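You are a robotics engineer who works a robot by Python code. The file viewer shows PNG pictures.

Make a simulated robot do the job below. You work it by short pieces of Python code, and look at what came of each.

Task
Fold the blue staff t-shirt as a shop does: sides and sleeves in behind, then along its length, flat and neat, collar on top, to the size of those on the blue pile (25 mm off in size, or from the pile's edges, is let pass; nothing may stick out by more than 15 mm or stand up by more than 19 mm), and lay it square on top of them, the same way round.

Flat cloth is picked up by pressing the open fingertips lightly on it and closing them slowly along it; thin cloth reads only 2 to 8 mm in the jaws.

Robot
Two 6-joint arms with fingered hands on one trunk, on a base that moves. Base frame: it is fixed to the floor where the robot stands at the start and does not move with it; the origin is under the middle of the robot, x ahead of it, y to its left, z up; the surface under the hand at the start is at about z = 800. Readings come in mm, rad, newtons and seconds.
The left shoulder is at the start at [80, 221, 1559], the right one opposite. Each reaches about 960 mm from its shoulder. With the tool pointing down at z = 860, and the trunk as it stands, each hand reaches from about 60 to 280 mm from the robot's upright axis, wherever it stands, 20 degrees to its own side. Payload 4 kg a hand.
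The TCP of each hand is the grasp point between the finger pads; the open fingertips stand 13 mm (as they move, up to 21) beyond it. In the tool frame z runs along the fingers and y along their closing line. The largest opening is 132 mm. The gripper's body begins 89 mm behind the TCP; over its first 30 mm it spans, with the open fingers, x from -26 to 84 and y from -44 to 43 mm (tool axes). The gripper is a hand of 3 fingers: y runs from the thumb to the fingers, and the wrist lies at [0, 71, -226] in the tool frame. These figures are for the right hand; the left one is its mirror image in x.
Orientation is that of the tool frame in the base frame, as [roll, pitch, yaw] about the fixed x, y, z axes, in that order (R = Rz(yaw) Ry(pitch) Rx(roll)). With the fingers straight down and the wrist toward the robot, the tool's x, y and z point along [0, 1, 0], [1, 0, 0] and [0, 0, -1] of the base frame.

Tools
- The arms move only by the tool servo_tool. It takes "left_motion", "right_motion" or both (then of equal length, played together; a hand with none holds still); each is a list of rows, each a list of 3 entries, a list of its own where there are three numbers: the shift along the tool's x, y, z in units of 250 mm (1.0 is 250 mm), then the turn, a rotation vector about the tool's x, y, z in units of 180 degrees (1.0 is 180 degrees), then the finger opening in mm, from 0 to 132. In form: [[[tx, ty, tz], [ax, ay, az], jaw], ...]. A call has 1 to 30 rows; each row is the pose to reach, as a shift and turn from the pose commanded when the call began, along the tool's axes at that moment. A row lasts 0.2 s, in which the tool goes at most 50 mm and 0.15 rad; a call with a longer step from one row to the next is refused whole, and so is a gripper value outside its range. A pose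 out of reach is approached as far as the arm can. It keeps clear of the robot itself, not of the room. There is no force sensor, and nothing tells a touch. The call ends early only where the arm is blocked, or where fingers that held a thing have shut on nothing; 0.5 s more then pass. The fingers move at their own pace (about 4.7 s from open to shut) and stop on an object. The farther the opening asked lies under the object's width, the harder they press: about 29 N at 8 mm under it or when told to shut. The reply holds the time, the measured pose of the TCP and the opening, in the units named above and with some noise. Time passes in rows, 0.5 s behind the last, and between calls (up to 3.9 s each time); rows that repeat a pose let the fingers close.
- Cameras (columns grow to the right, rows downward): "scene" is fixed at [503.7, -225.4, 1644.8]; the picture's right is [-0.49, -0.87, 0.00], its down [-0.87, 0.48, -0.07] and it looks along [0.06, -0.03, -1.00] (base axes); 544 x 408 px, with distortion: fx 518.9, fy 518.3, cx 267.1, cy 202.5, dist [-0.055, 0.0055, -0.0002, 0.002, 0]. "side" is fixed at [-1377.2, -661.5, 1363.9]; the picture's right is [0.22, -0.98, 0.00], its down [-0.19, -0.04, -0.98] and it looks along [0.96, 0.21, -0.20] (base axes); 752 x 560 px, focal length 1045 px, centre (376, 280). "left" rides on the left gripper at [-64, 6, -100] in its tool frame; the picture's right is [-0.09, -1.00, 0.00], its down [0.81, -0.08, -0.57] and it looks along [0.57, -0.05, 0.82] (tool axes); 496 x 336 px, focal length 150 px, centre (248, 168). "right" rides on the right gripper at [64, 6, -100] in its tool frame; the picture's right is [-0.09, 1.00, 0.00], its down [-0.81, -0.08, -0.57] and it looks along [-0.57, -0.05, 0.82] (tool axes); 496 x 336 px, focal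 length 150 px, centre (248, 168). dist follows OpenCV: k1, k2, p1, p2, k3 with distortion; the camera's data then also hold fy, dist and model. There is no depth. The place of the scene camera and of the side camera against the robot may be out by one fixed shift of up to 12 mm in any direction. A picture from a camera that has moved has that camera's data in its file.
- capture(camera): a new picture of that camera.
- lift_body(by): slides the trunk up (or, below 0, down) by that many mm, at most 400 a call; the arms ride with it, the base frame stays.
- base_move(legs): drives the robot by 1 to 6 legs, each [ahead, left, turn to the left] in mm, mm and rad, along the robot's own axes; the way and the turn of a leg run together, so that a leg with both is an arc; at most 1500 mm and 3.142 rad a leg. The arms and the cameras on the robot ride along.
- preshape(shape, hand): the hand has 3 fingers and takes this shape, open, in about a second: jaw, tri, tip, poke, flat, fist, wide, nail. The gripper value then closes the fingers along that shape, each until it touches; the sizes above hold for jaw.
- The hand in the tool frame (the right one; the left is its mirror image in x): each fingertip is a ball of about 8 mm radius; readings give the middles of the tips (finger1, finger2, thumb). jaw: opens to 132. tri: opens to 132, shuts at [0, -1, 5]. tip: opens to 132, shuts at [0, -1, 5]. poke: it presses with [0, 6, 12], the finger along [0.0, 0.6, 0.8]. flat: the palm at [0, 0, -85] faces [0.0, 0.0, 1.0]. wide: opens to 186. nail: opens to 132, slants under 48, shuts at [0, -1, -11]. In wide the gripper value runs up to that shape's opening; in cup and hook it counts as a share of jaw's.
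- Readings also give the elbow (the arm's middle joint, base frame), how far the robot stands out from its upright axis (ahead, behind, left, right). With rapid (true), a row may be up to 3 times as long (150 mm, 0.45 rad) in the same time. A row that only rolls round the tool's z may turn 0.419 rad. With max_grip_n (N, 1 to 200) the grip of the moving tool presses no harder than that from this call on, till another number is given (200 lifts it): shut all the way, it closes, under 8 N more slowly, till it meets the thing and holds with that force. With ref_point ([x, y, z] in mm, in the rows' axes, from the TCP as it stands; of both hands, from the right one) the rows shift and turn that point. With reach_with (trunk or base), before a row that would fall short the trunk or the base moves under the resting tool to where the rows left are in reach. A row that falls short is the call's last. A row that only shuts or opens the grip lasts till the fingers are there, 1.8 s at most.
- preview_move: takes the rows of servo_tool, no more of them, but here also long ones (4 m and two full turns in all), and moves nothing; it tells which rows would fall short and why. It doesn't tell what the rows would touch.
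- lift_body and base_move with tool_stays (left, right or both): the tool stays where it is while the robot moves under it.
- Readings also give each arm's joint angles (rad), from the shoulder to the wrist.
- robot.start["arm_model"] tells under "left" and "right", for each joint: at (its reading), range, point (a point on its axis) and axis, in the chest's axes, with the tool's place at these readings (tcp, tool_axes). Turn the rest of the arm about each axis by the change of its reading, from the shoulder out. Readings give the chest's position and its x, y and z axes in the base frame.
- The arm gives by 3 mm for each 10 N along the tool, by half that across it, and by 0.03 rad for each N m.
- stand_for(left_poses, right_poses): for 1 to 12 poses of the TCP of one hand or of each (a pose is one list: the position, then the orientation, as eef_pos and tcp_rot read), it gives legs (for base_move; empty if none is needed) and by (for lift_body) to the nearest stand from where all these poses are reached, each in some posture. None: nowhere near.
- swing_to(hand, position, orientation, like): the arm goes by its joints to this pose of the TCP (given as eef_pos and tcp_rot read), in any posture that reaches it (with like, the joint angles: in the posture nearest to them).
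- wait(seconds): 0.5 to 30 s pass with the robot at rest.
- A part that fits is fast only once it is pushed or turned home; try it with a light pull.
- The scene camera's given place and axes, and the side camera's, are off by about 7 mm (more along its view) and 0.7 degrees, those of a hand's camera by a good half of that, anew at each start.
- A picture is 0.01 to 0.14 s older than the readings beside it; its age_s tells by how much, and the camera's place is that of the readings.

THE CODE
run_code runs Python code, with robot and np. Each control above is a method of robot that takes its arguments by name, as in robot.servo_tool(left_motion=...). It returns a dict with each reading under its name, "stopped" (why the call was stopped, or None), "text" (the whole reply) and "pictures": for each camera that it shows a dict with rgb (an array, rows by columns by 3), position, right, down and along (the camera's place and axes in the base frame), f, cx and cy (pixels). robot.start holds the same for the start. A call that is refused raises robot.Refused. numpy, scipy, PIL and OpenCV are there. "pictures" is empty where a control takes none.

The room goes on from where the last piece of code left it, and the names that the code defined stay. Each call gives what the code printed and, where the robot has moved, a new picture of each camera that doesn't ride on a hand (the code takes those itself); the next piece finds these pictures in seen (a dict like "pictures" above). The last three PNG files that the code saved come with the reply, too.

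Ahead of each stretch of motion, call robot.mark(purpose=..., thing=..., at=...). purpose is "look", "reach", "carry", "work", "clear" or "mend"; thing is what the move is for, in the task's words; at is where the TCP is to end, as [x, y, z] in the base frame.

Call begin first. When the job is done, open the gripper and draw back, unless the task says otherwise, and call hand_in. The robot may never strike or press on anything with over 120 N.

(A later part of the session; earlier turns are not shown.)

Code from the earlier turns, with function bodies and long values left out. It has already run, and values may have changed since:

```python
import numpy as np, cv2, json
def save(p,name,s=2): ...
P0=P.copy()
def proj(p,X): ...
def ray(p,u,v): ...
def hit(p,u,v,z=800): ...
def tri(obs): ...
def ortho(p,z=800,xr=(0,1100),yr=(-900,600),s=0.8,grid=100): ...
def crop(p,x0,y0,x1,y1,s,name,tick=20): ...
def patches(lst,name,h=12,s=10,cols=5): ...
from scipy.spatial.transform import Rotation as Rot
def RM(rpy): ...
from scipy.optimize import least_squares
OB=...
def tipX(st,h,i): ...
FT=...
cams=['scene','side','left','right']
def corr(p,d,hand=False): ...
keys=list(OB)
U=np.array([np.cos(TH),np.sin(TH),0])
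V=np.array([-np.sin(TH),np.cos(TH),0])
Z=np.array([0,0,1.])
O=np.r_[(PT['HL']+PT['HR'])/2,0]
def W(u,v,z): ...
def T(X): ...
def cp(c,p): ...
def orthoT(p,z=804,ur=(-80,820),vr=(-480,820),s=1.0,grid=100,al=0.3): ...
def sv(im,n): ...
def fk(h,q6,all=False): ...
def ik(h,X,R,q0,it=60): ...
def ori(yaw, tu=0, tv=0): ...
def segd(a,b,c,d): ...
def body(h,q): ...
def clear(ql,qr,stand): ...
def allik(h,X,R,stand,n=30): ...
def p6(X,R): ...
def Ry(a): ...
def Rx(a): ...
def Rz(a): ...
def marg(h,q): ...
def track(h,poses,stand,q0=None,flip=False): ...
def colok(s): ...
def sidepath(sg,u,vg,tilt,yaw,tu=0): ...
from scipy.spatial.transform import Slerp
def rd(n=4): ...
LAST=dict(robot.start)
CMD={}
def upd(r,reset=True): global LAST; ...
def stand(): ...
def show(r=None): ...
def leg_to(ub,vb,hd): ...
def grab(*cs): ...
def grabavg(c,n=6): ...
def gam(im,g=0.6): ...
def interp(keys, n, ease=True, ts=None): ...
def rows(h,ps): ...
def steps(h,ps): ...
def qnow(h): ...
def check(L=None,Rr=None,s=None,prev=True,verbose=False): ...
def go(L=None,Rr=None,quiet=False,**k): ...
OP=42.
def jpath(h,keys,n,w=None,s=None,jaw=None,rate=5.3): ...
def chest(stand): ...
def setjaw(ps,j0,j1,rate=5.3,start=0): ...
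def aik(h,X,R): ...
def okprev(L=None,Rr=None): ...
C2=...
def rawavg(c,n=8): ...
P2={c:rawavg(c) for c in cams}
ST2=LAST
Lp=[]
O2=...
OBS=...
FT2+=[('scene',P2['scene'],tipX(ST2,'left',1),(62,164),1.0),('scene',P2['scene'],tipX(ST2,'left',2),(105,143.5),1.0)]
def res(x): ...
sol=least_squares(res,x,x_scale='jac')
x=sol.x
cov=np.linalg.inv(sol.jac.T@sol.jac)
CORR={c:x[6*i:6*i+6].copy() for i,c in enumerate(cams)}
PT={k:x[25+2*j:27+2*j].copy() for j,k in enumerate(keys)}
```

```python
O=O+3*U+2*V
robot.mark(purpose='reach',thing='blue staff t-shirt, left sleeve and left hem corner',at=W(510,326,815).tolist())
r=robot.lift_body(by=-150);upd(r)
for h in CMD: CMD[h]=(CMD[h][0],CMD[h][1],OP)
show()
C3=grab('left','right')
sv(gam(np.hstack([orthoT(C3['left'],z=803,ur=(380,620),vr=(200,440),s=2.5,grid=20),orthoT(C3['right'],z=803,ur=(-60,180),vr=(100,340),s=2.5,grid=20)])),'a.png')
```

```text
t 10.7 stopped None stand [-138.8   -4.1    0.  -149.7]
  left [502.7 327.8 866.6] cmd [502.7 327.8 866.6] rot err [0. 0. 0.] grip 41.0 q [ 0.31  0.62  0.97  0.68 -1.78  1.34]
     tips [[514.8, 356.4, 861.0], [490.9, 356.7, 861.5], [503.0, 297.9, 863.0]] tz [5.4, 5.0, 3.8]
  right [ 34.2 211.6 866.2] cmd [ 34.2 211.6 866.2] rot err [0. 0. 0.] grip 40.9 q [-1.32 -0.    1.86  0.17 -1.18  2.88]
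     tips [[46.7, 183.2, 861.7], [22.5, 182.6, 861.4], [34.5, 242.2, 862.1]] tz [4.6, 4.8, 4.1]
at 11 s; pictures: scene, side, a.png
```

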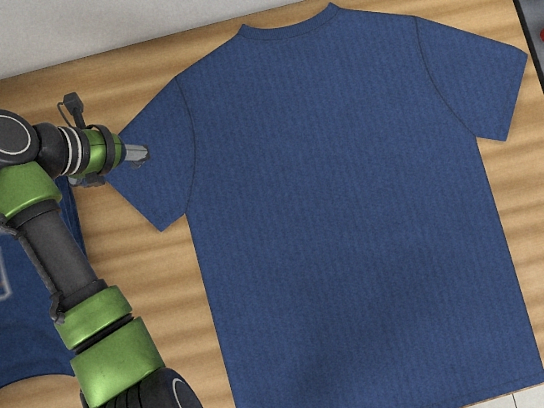

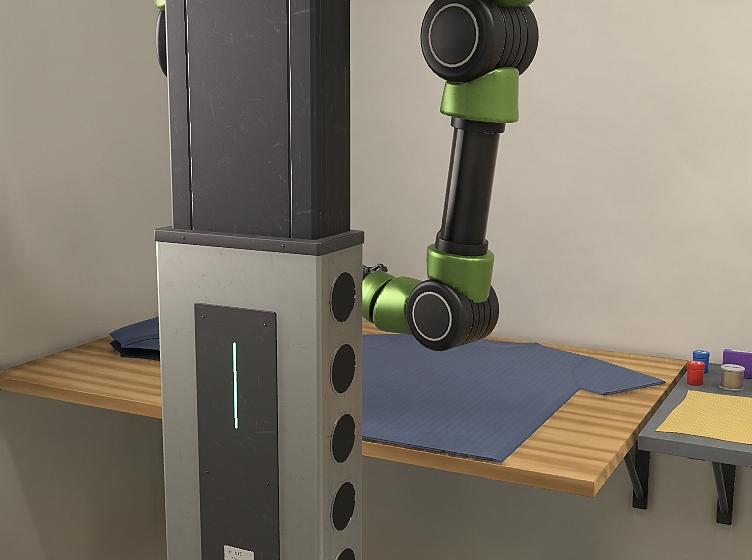

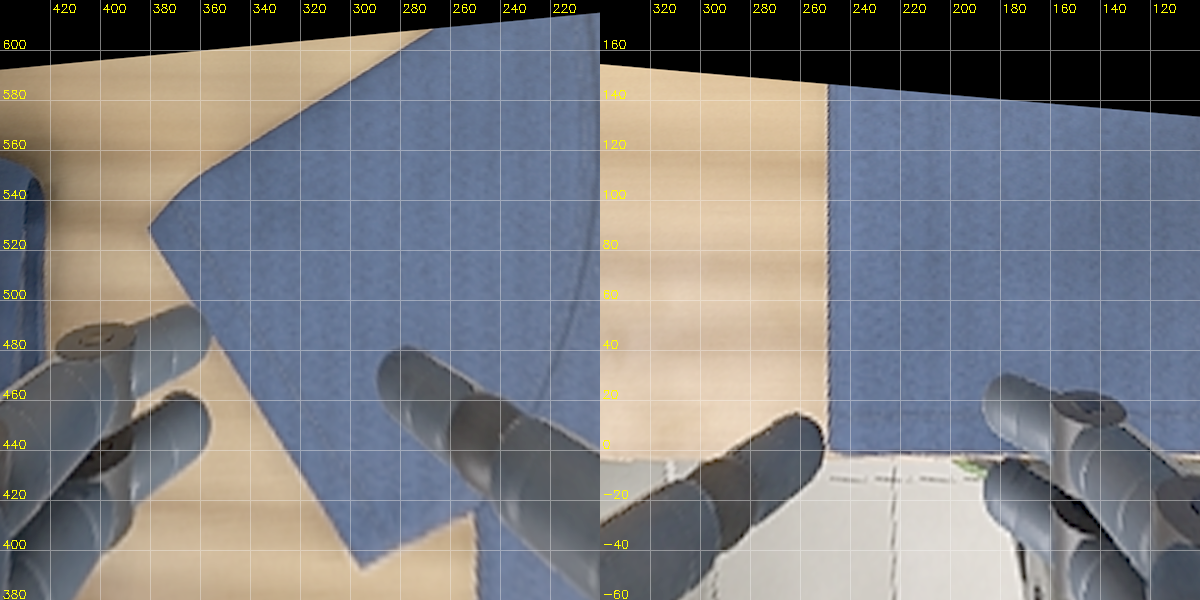

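```python
def line(h,X,R,j,n,fr=None):
    k=interp([CMD[h],(X,R,j)],n,ease=False,ts=np.array([0,1.]))
    if fr is not None:
        sl=Slerp([0,1],Rot.from_matrix([CMD[h][1],R]))
        k=[(CMD[h][0]+(X-CMD[h][0])*f,sl(f).as_matrix(),CMD[h][2]+(j-CMD[h][2])*f) for f in fr]
    return k
fr=[.3,.6,.8,.91,.97,1]
L=line('left',W(512,324,813),ori(90,0,1),OP,6,fr);Rr=line('right',W(38,211,813),ori(-90,0,-1),OP,6,fr)
check(L,Rr,prev=False)
if okprev(L,Rr):
    go(L,Rr)
    C=grab('left','right');sv(np.hstack([cv2.resize(C[c]['rgb'][60:280,120:380],None,fx=3,fy=3,interpolation=cv2.INTER_CUBIC) for c in C]),'a.png')
```

```text
Traceback (most recent call last):
  File "code16", line 24, in check
    t=track(h,[p[:2] for p in (ps or [CMD[h]]*n)],s,qnow(h));Q[h]=t
  File "code11", line 13, in track
    o=aik(h,Rc.T@(X-c),Rc.T@R)
  File "code21", line 4, in aik
    o=_a2(h,X,R)
  File "code19", line 9, in aik
    q2=a-O1;q4=a+b-O2-q2
               ~~~^~~
TypeError: unsupported operand type(s) for -: 'float' and 'dict'
at 11 s; pictures: none, as the robot has not moved
```

```python
O2=-0.110
check(L,Rr,prev=False)
def handpics(name='a.png',box=(60,280,120,380),s=3):
    C=grab('left','right');sv(gam(np.hstack([cv2.resize(C[c]['rgb'][box[0]:box[1],box[2]:box[3]],None,fx=s,fy=s,interpolation=cv2.INTER_CUBIC) for c in C]),0.75),name);return C
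if okprev(L,Rr):
    go(L,Rr);handpics()
```

```text
left steps (np.float64(16.4), 0.007) margins [0.27, 0.32, 0.36, 0.38, 0.35, 0.34] ('dq', np.float64(0.08))
right steps (np.float64(16.0), 0.005) margins [0.14, 0.15, 0.15, 0.16, 0.16, 0.16] ('dq', np.float64(0.04))
clear arms/column/wall (70, 125, 110)
t 12.4 stopped None stand [-138.8   -4.1    0.  -149.6]
  left [513.  323.7 816. ] cmd [512. 324. 813.] rot err [-0.    -0.002 -0.001] grip 41.3 q [ 0.29  0.7   0.68  0.65 -1.6   1.23]
     tips [[525.1, 352.5, 811.1], [501.2, 352.8, 811.5], [513.3, 294.0, 811.7]] tz [5.4, 5.0, 3.8]
  right [ 37.7 211.8 815.6] cmd [ 38. 211. 813.] rot err [-0.    -0.003  0.   ] grip 41.9 q [-1.31 -0.    1.71  0.19 -1.05  2.84]
     tips [[49.5, 182.4, 810.9], [25.2, 182.6, 811.1], [37.9, 240.7, 810.9]] tz [5.2, 5.1, 4.2]
at 12 s; pictures: scene, side, a.png
```

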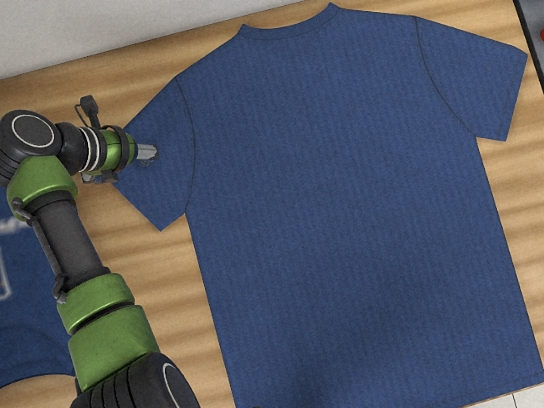

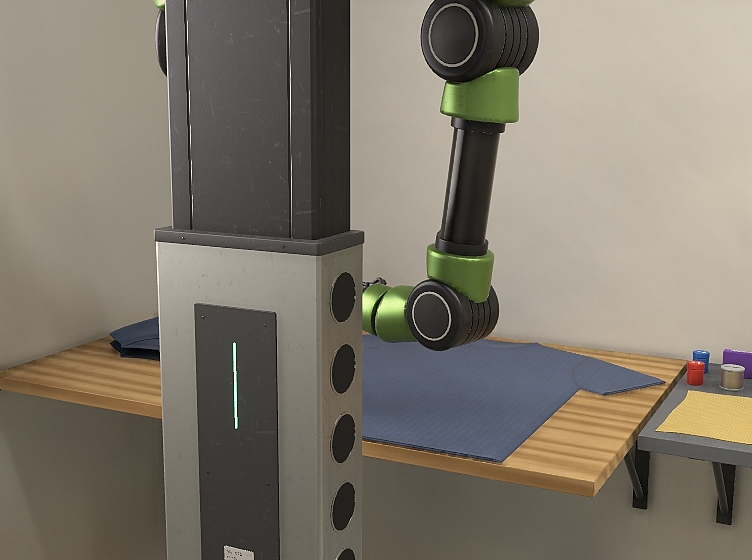

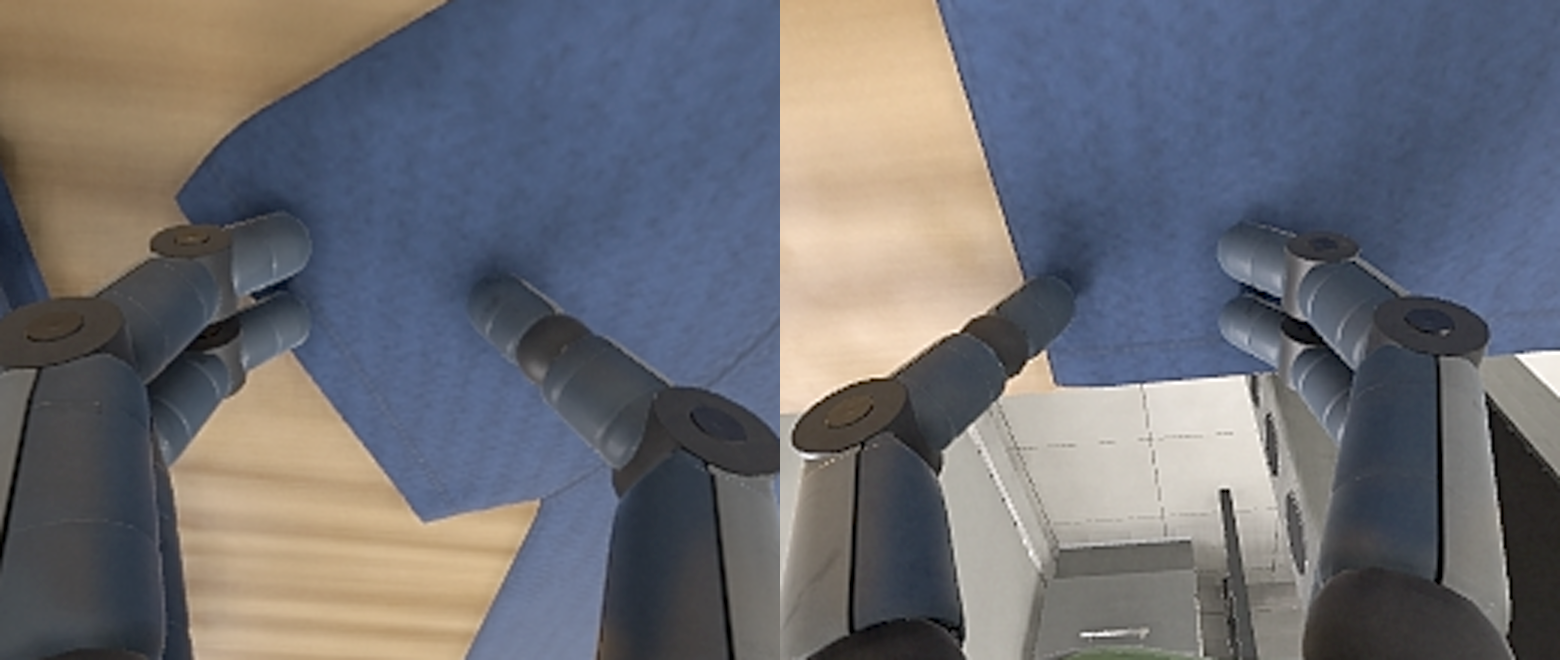

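```python
def closing(h,dirv,j0,share=0.5,step=3.5,jend=3,dz=0):
    X,R,_=CMD[h];js=list(np.arange(j0-step,-0.01,-step))
    if js[-1]>0.01: js.append(0.)
    js+=[0.]
    return [(X+dirv*share*(j0-max(j,jend))+Z*dz*(j0-j)/j0,R,float(max(j,0))) for j in js]
robot.mark(purpose='reach',thing='blue staff t-shirt, left sleeve and left hem corner',at=W(512,305,815).tolist())
go(closing('left',-V,OP),closing('right',-V,OP));C=handpics()
```

```text
t 15.7 stopped None stand [-138.8   -4.1    0.  -149.8]
  left [512.5 304.5 813.8] cmd [512.  304.5 813. ] rot err [-0.002  0.    -0.001] grip 7.4 q [ 0.26  0.66  0.74  0.65 -1.6   1.26]
     tips [[524.3, 311.8, 811.1], [501.3, 309.1, 811.1], [512.4, 300.3, 814.7]] tz [2.8, 2.8, -1.0]
  right [ 37.9 191.6 813.5] cmd [ 38.  191.5 813. ] rot err [-0.005 -0.005  0.   ] grip 11.3 q [-1.29 -0.05  1.76  0.2  -1.06  2.83]
     tips [[50.4, 183.2, 810.3], [25.6, 183.7, 810.4], [37.7, 197.8, 812.9]] tz [3.3, 3.3, 0.5]
at 16 s; pictures: scene, side, a.png
```

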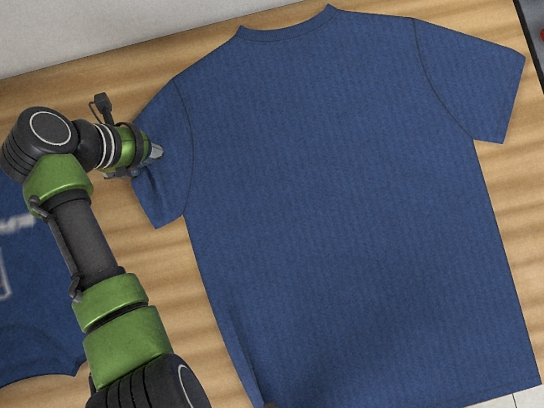

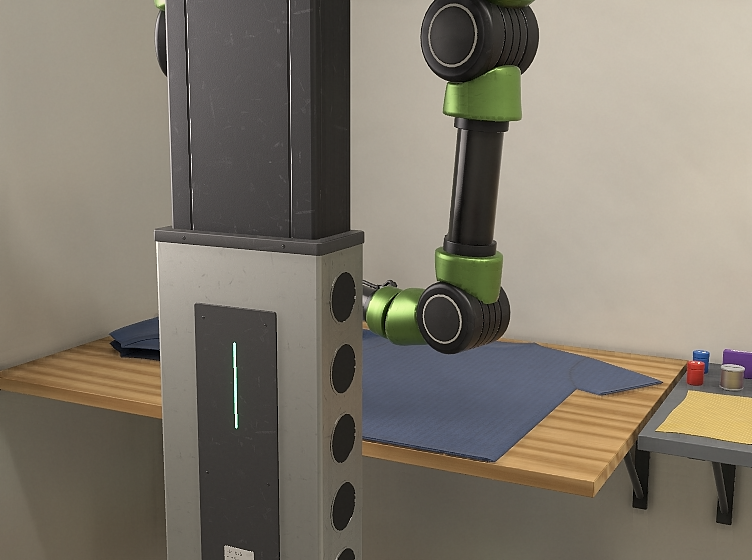

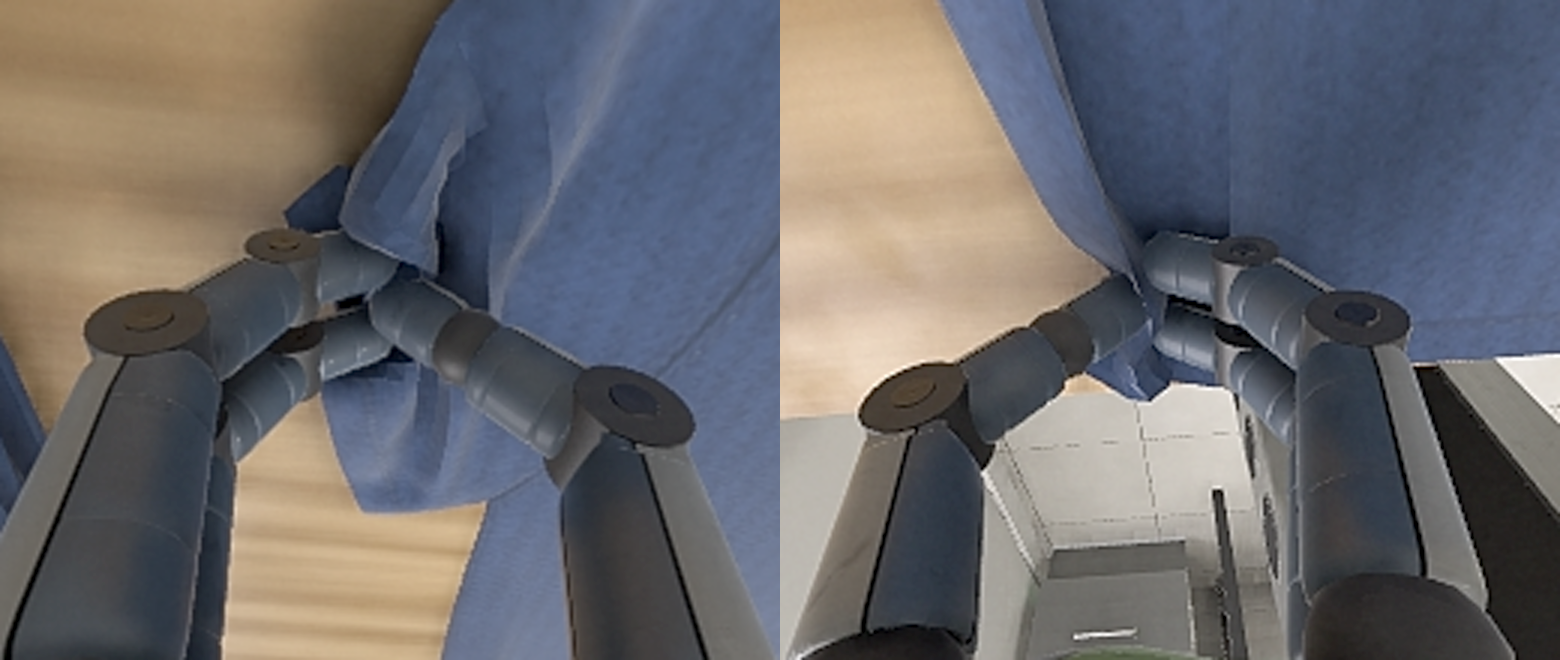

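```python
def bluemask(im):
    im=im.astype(int);return (im[...,2]>im[...,0]+12)&(im[...,2]>im[...,1]+8)
def scene(name='s.png',z=803,ur=(-60,760),vr=(-420,620),s=1.2,grid=50,g=0.7):
    p=grabavg('scene',4);im=gam(orthoT(p,z=z,ur=ur,vr=vr,s=s,grid=grid,al=0.18),g);sv(im,name);return p
def edges(p,us,z=803,vr=(-420,400)):
    vs=np.arange(vr[1],vr[0],-0.5)
    for u in us:
        uv=proj(p,O+u*U+vs[:,None]*V+z*Z).astype(np.float32)
        l=cv2.remap(p['rgb'],uv[None,:,0],uv[None,:,1],cv2.INTER_LINEAR)[0].astype(int)
        m=(l[:,2]>l[:,0]+4);d=np.diff(m.astype(int));print('u',u,[(float(vs[i]),int(d[i])) for i in np.nonzero(d)[0]][:10])
def edgesu(p,vs_,z=803,ur=(-40,720)):
    us=np.arange(ur[0],ur[1],0.5)
    for v in vs_:
        uv=proj(p,O+us[:,None]*U+v*V+z*Z).astype(np.float32)
        l=cv2.remap(p['rgb'],uv[None,:,0],uv[None,:,1],cv2.INTER_LINEAR)[0].astype(int)
        m=(l[:,2]>l[:,0]+4);d=np.diff(m.astype(int));print('v',v,[(float(us[i]),int(d[i])) for i in np.nonzero(d)[0]][:10])
p=scene();edges(p,[50,150,250,350]);edges(cp('scene',P2['scene']),[50,150,250,350])
```

```text
u 50 [(93.5, 1), (-239.5, -1)]
u 150 [(331.0, 1), (326.5, -1), (318.5, 1), (298.5, -1), (233.0, 1), (-240.0, -1)]
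u 250 [(245.0, 1), (-240.5, -1)]
u 350 [(375.0, 1), (371.5, -1), (251.5, 1), (-240.5, -1)]
u 50 [(93.5, 1), (-248.5, -1)]
u 150 [(248.0, 1), (-247.5, -1)]
u 250 [(248.0, 1), (-247.0, -1)]
u 350 [(248.0, 1), (-247.0, -1)]
at 16 s; pictures: s.png
```

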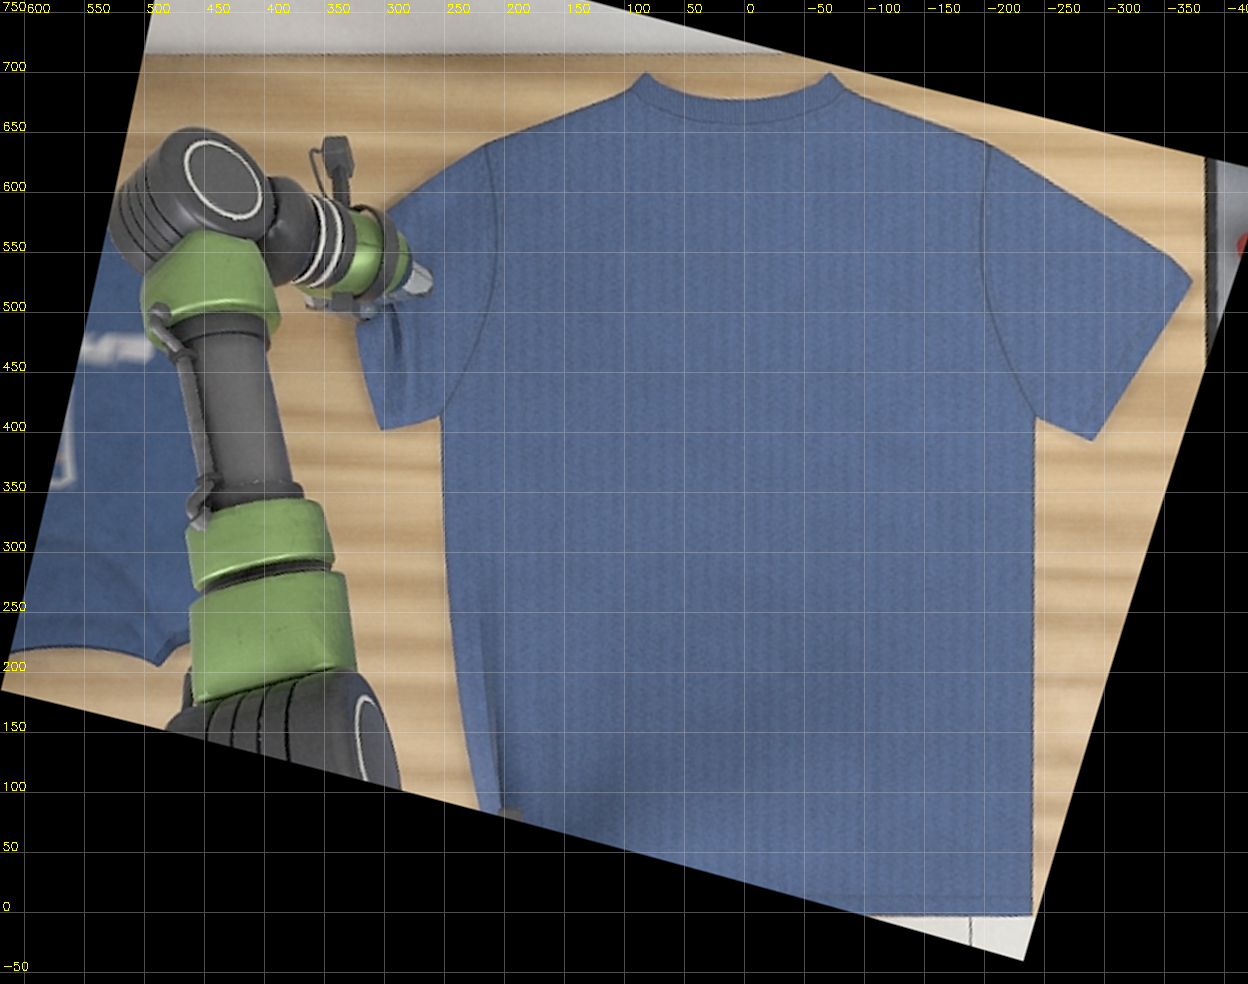

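```python
def toolhit(p,h,u,v,xt):
    X=np.array(LAST[h+'_eef_pos']);R=RM(LAST[h+'_tcp_rot']);o=R.T@(p['position']-X);d=R.T@ray(p,u,v);return (o+d*(xt-o[0])/d[0]).round()
for nm,uv,xt in [('f mid',(312.7,165),24),('f dist',(276,143.3),22),('t mid',(163.7,191.7),12),('t dist',(217,173),8)]: print(nm,toolhit(C['right'],'right',*uv,xt))
def arc(h,sg,vf,vend,zend,phs,yaw,tilt,tu,hk=0.88,start=None):
    X0=T((start or CMD[h])[0]);r0=sg*X0[1]-vf;r1=vf-vend;out=[]
    for ph in np.radians(phs):
        f=ph/np.pi;r=r0+(r1-r0)*f
        out.append((W(X0[0],sg*(vf+r*np.cos(ph)),X0[2]+(zend-X0[2])*f+hk*r*np.sin(ph)),ori(yaw,tu*np.sin(min(ph,np.pi/2))*(1-0.4*max(0,2*f-1)),sg*tilt*f),0.))
    return out
phs=np.r_[3,9,np.arange(17,170,8.5),174,178,180];print(len(phs))
G0=dict(CMD)
LA=arc('left',1,143,-22,822,phs,90,25,12);RA=arc('right',1,143,95,822,phs,-90,25,0,hk=0.95)
check(LA,RA)
```

```text
f mid [ 24.  38. -46.]
f dist [ 22.  25. -16.]
t mid [ 12. -42. -45.]
t dist [  8. -16. -25.]
23
left steps (np.float64(31.2), 0.036) margins [0.38, 0.34, 0.3, 0.27, 0.25, 0.24, 0.23, 0.23, 0.23, 0.24, 0.26, 0.27, 0.29, 0.32, 0.36, 0.4, 0.45, 0.5, 0.56, 0.63, 0.44, 0.37, 0.34] ('dq', np.float64(0.19))
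right steps (np.float64(9.4), 0.03) margins [0.18, 0.19, 0.19, 0.2, 0.21, 0.22, 0.23, 0.25, 0.26, 0.29, 0.31, 0.34, 0.38, 0.42, 0.46, 0.46, 0.46, 0.47, 0.49, 0.51, 0.54, 0.54, 0.53] ('dq', np.float64(0.11))
clear arms/column/wall (63, 128, 111)
every row is in reach
left fingertips at the last pose, as now bent (base frame): [[657.0, -423.0, 822.0], [634.0, -418.0, 820.0], [642.0, -431.0, 820.0]]
right fingertips at the last pose, as now bent (base frame): [[221.0, -208.0, 815.0], [198.0, -203.0, 816.0], [212.0, -194.0, 825.0]]
at 16 s; pictures: scene, side
```

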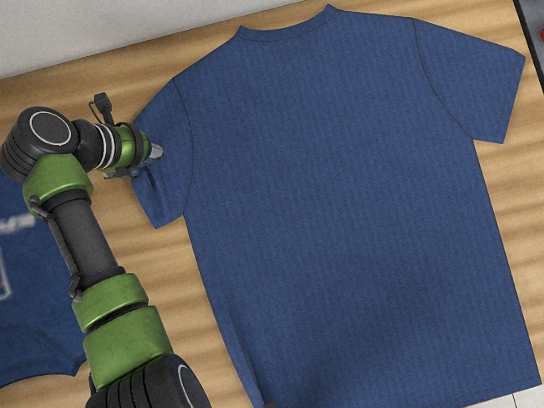

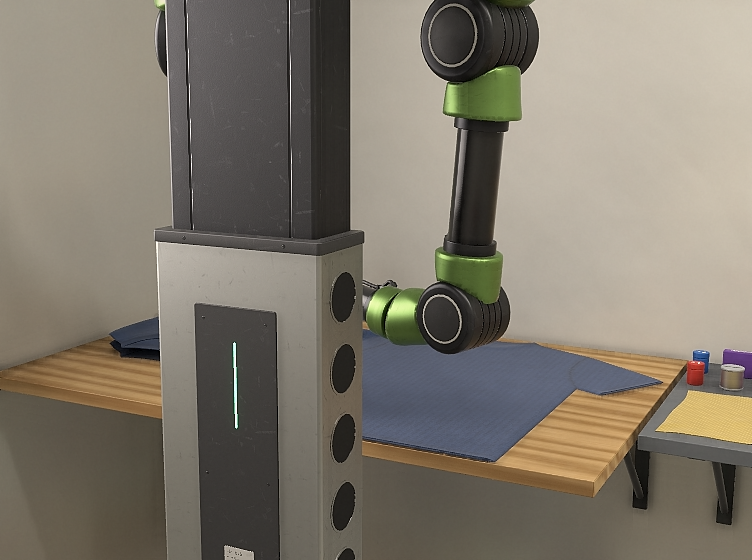

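```python
robot.mark(purpose='work',thing='fold the left side and sleeve of the t-shirt in',at=LA[-1][0].tolist())
go(LA[:15],RA[:15]);p=scene();C=handpics(box=(0,336,0,496),s=1.6);edges(p,[50,150,250,350])
```

```text
t 20.2 stopped None stand [-138.8   -4.1    0.  -149.8]
  left [512.1  63.3 944. ] cmd [512.   63.6 945. ] rot err [ 0.003 -0.003  0.005] grip 7.1 q [-0.28  0.51  1.4   0.36 -1.64  1.83]
     tips [[523.6, 69.3, 945.3], [501.6, 69.0, 940.7], [511.8, 59.0, 943.7]] tz [2.6, 2.8, -1.0]
  right [ 38.1 119.8 858.8] cmd [ 38.  119.6 859. ] rot err [-0.001  0.     0.   ] grip 11.1 q [-1.14 -0.4   2.1   0.5  -0.83  2.54]
     tips [[50.6, 112.8, 853.3], [25.8, 113.3, 853.4], [37.9, 126.0, 860.1]] tz [3.3, 3.3, 0.5]
u 50 [(87.0, 1), (78.5, -1), (56.5, 1), (-239.0, -1)]
u 150 [(75.0, 1), (-240.0, -1)]
u 250 [(51.5, 1), (-240.5, -1)]
u 350 [(149.5, 1), (125.5, -1), (41.5, 1), (-240.5, -1)]
at 21 s; pictures: scene, side, s.png, a.png
```

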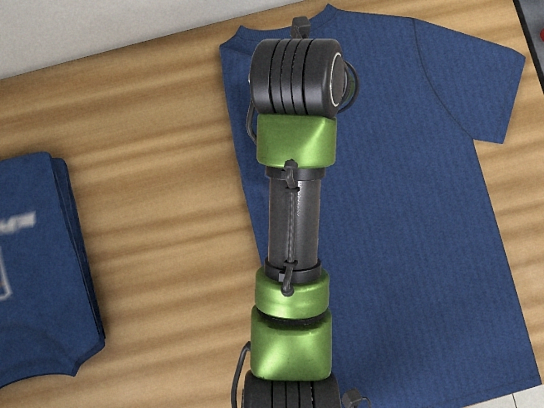

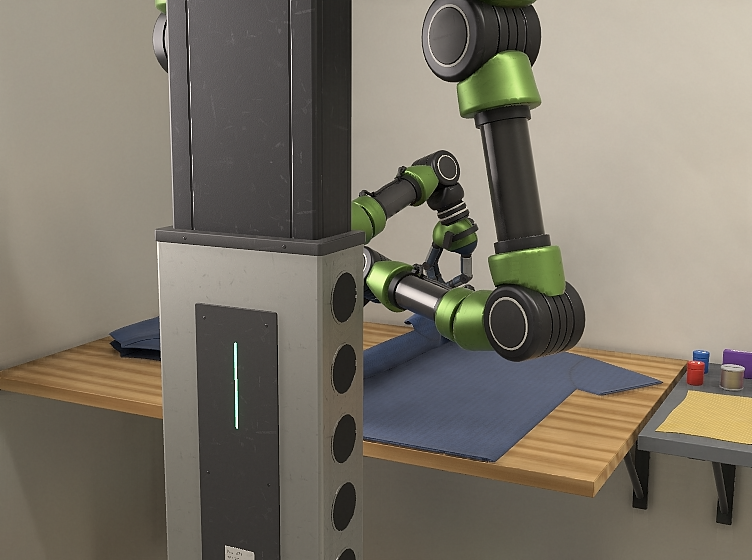

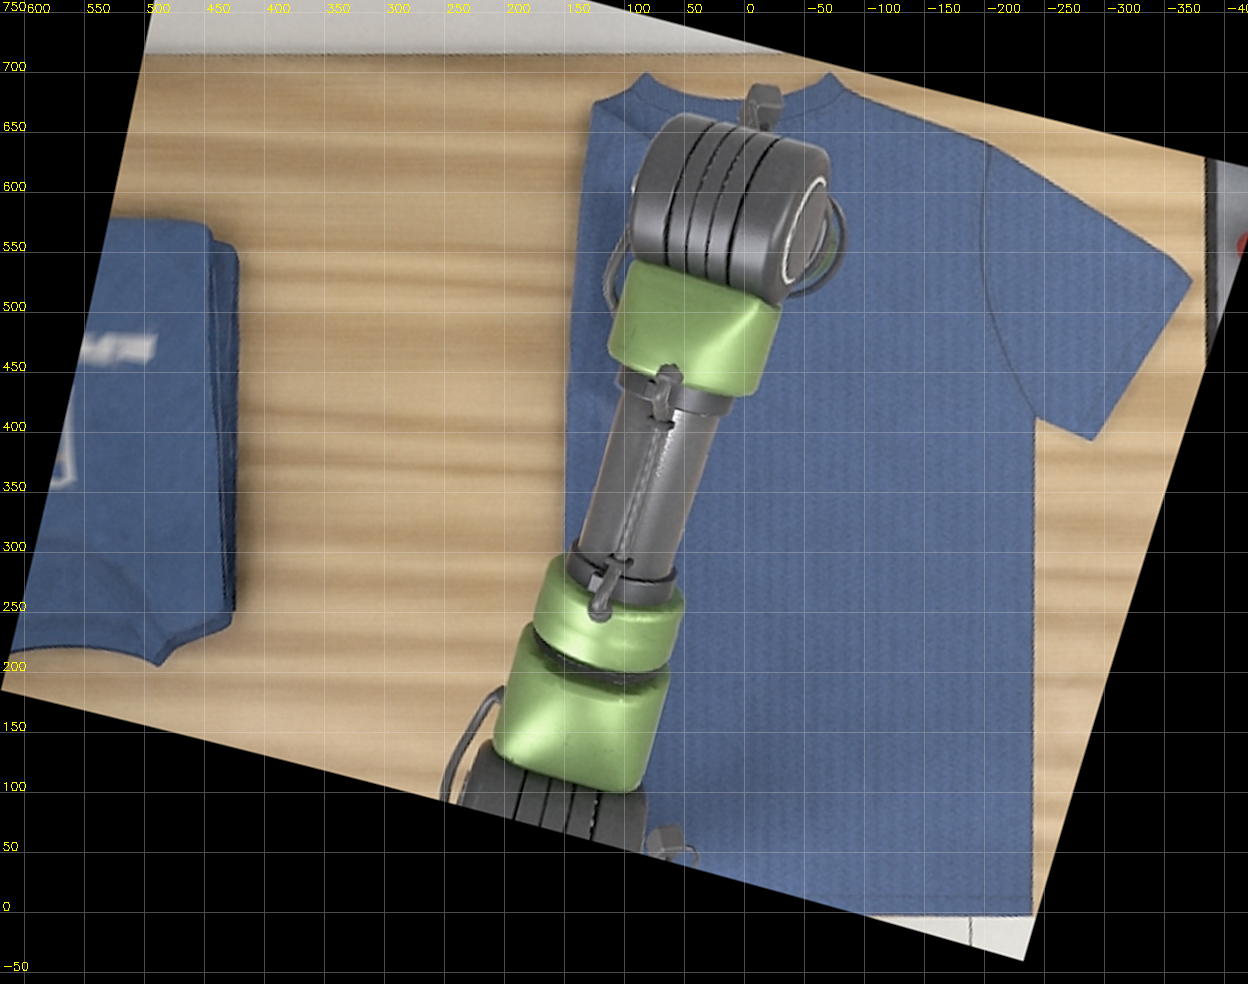

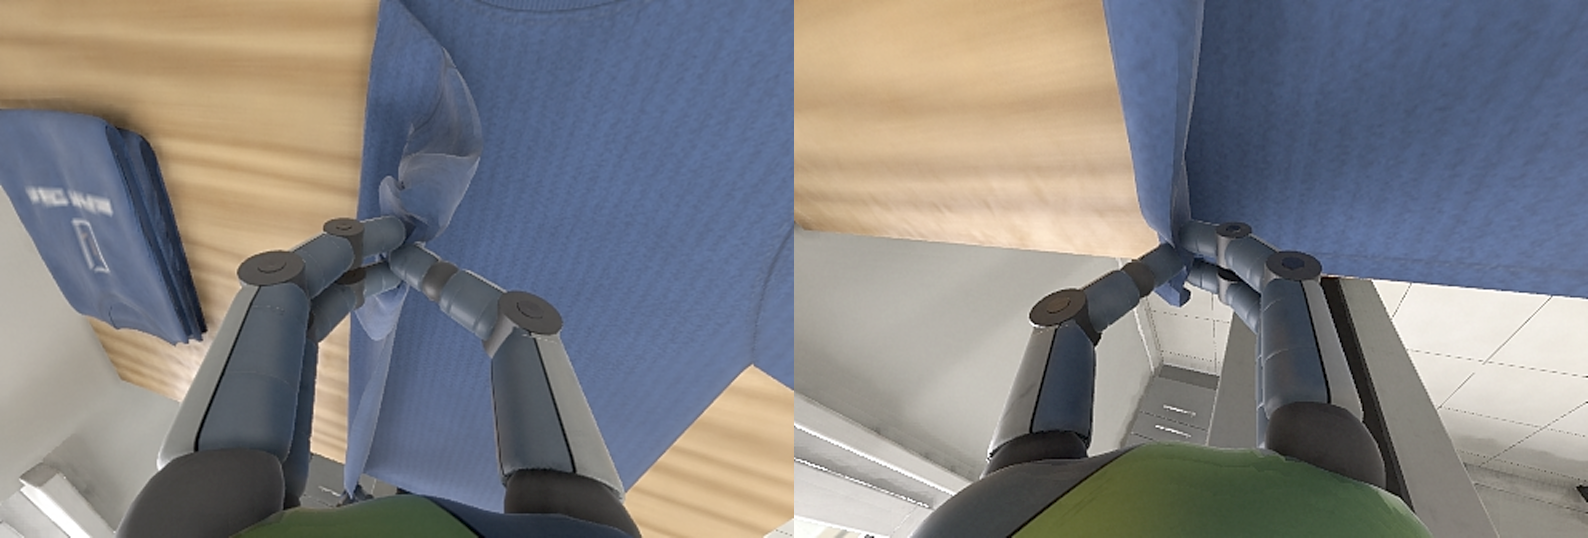

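```python
C={c:grabavg(c,4) for c in ('left','right','side')}
crop(dict(rgb=gam(C['left']['rgb'],0.7)),190,0,330,330,4,'a.png')
crop(dict(rgb=gam(C['right']['rgb'],0.7)),170,0,310,220,5,'b.png')
crop(dict(rgb=gam(C['side']['rgb'],0.7)),350,250,520,450,5,'c.png')
```

```text
at 21 s; pictures: a.png, b.png, c.png
```

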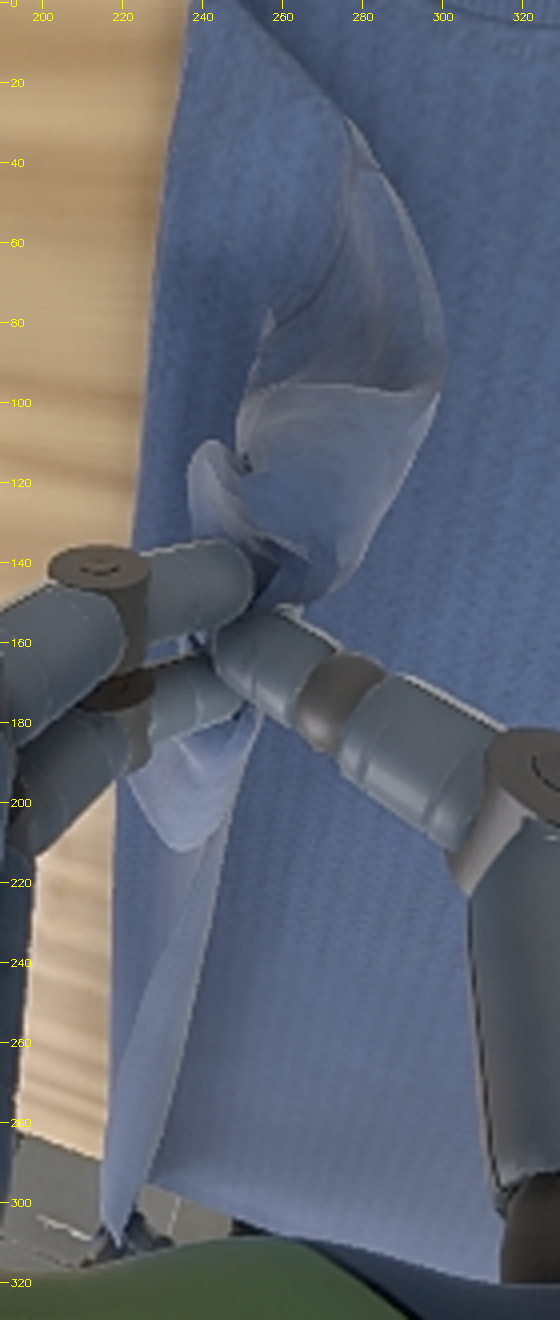

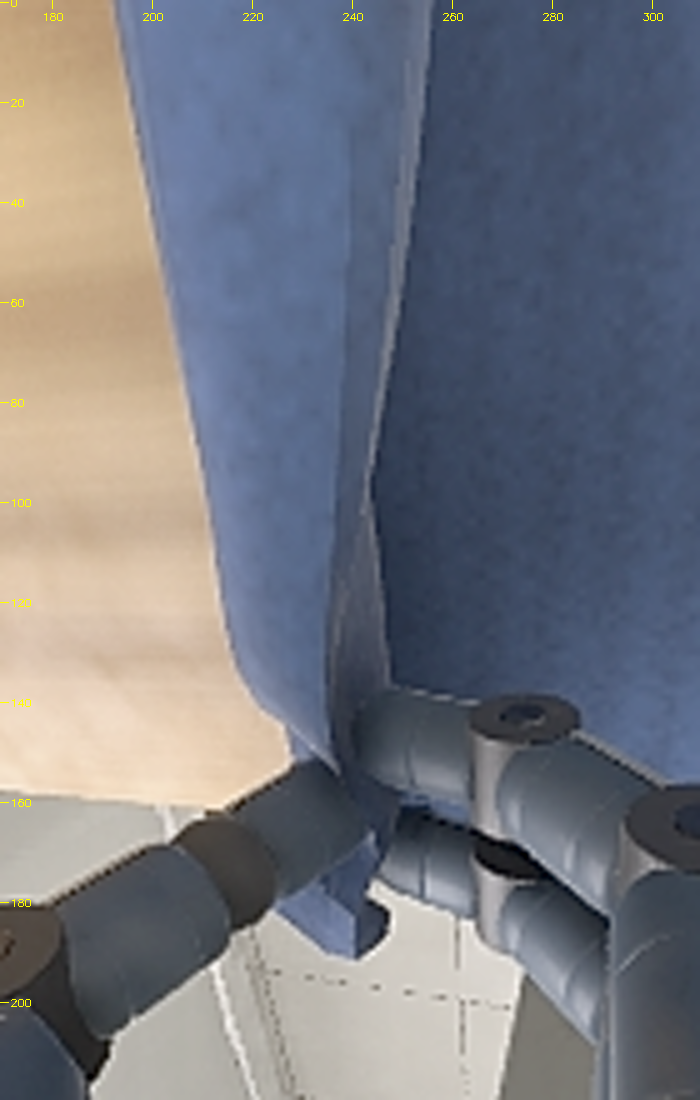

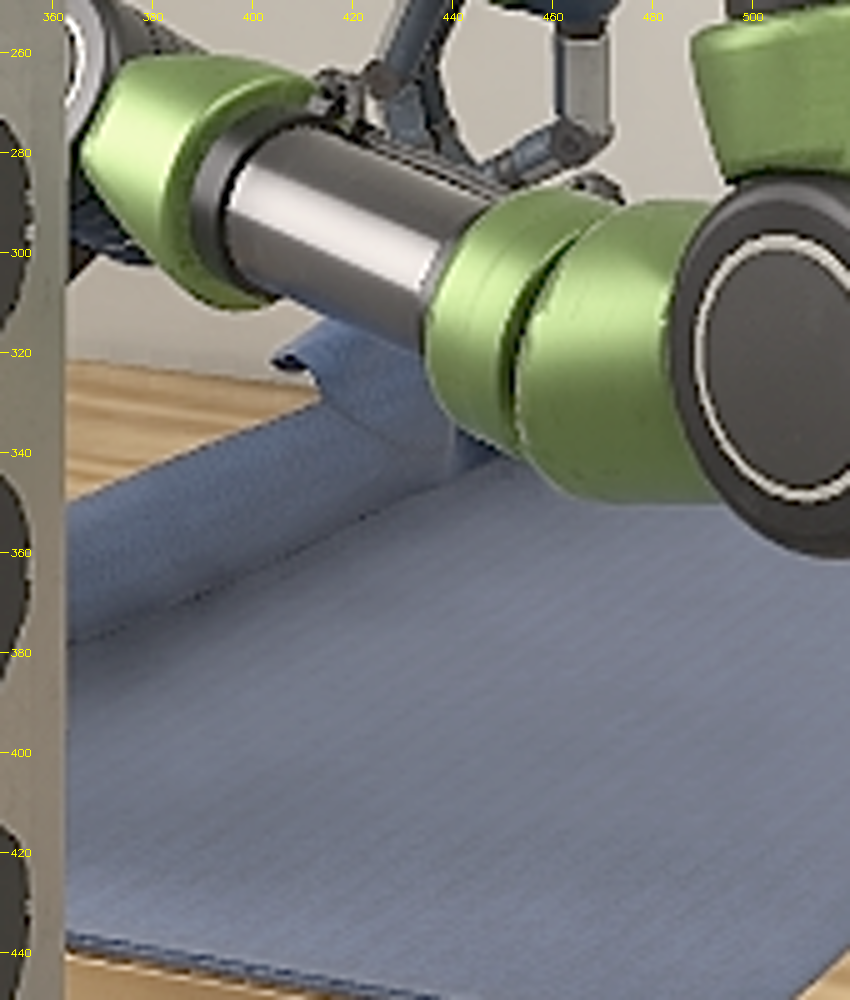

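```python
def retilt(ps,yaw,sg,t0,t1,tu0,tu1,sh=1.0):
    n=len(ps);return [(p[0],ori(yaw,tu0+(tu1-tu0)*(i+1)/n,sg*(t0+(t1-t0)*min(1,(i+1)/(n-1))**sh)),p[2]) for i,p in enumerate(ps)]
ph2=np.r_[126,134,142,150,157,164,170,175,178,180]
L=retilt(arc('left',1,143,-22,823,ph2,90,25,12,start=G0['left']),90,1,16.5,40,10.4,8)
Rr=retilt(arc('right',1,143,95,824,ph2,-90,25,0,hk=0.95,start=G0['right']),-90,1,16.5,40,0,0)
check(L,Rr,verbose=True)
```

```text
left steps (np.float64(21.6), 0.046) margins None None
right steps (np.float64(6.3), 0.046) margins [0.46, 0.47, 0.48, 0.5, 0.53, 0.52, 0.53, 0.55, 0.57, 0.57] ('dq', np.float64(0.15))
[[-1.11 -0.43  2.11  0.58 -0.77  2.46]
 [-1.08 -0.47  2.1   0.67 -0.72  2.35]
 [-1.05 -0.5   2.08  0.79 -0.68  2.23]
 [-1.02 -0.52  2.06  0.92 -0.65  2.09]
 [-0.99 -0.54  2.04  1.06 -0.63  1.95]
 [-0.96 -0.55  2.    1.21 -0.62  1.8 ]
 [-0.93 -0.56  1.97  1.35 -0.63  1.65]
 [-0.91 -0.56  1.94  1.48 -0.65  1.52]
 [-0.88 -0.57  1.9   1.6  -0.67  1.4 ]
 [-0.88 -0.57  1.9   1.6  -0.67  1.39]]
left hand would fall short: row 9, 10 (row 9: the arm is stretched; short by 7.0 mm and 0.035 rad; the last pose is in reach with the trunk moved by -50.0 mm; with reach_with the robot looks for a place from which the rows are in reach)
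left fingertips at the last pose, as now bent (base frame): [[657.0, -425.0, 825.0], [634.0, -418.0, 822.0], [643.0, -431.0, 820.0]]
right fingertips at the last pose, as now bent (base frame): [[222.0, -207.0, 816.0], [198.0, -201.0, 816.0], [212.0, -195.0, 828.0]]
at 21 s; pictures: scene, side
```

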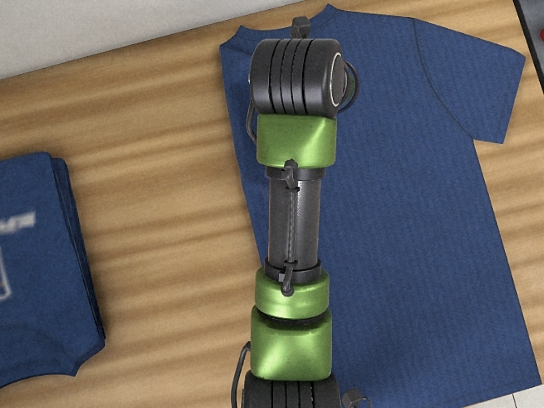

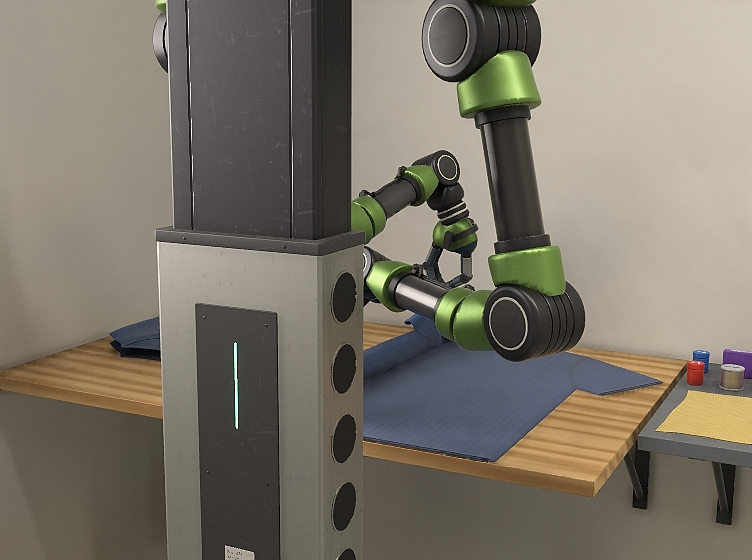

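```python
L=retilt(arc('left',1,143,-22,824,ph2,90,25,12,start=G0['left']),90,1,16.5,38,10.4,20)
check(L,Rr,prev=False)
if okprev(L,Rr):
    go(L,Rr);p=scene();C=handpics(box=(0,336,0,496),s=1.6);edges(p,[50,150,250,350,450,550,650])
```

```text
left steps (np.float64(21.5), 0.045) margins [0.4, 0.45, 0.51, 0.57, 0.63, 0.66, 0.57, 0.49, 0.42, 0.42] ('dq', np.float64(0.09))
right steps (np.float64(6.3), 0.046) margins [0.46, 0.47, 0.48, 0.5, 0.53, 0.52, 0.53, 0.55, 0.57, 0.57] ('dq', np.float64(0.15))
clear arms/column/wall (81, 128, 132)
t 23.8 stopped None stand [-138.8   -4.1    0.  -149.8]
  left [512.8 -22.  823.2] cmd [512. -22. 824.] rot err [-0.001 -0.003  0.003] grip 7.1 q [-0.56  0.65  0.74 -0.1  -1.13  1.94]
     tips [[524.2, -18.1, 828.1], [503.2, -14.5, 820.9], [512.3, -25.9, 821.3]] tz [2.6, 2.8, -1.0]
  right [ 38.   95.6 823.8] cmd [ 38.  95. 824.] rot err [-0.002 -0.006  0.001] grip 10.9 q [-0.88 -0.56  1.89  1.59 -0.68  1.41]
     tips [[49.8, 90.9, 817.1], [25.7, 91.7, 816.3], [37.8, 100.8, 827.5]] tz [2.0, 3.3, 0.5]
u 50 [(63.0, 1), (61.5, -1), (58.0, 1), (57.0, -1), (-67.5, 1), (-239.5, -1)]
u 150 [(147.5, 1), (99.5, -1), (91.5, 1), (76.5, -1), (-78.0, 1), (-240.0, -1)]
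u 250 [(143.5, 1), (9.5, -1), (-101.0, 1), (-240.5, -1)]
u 350 [(141.5, 1), (-73.0, -1), (-154.0, 1), (-240.5, -1)]
u 450 [(137.5, 1), (-98.5, -1), (-215.0, 1), (-231.0, -1), (-232.5, 1), (-236.5, -1), (-237.0, 1), (-237.5, -1), (-238.0, 1), (-238.5, -1)]
u 550 [(134.5, 1), (-130.0, -1), (-137.5, 1), (-347.5, -1), (-395.5, 1), (-401.0, -1)]
u 650 [(127.5, 1), (-176.0, -1)]
at 24 s; pictures: scene, side, s.png, a.png
```

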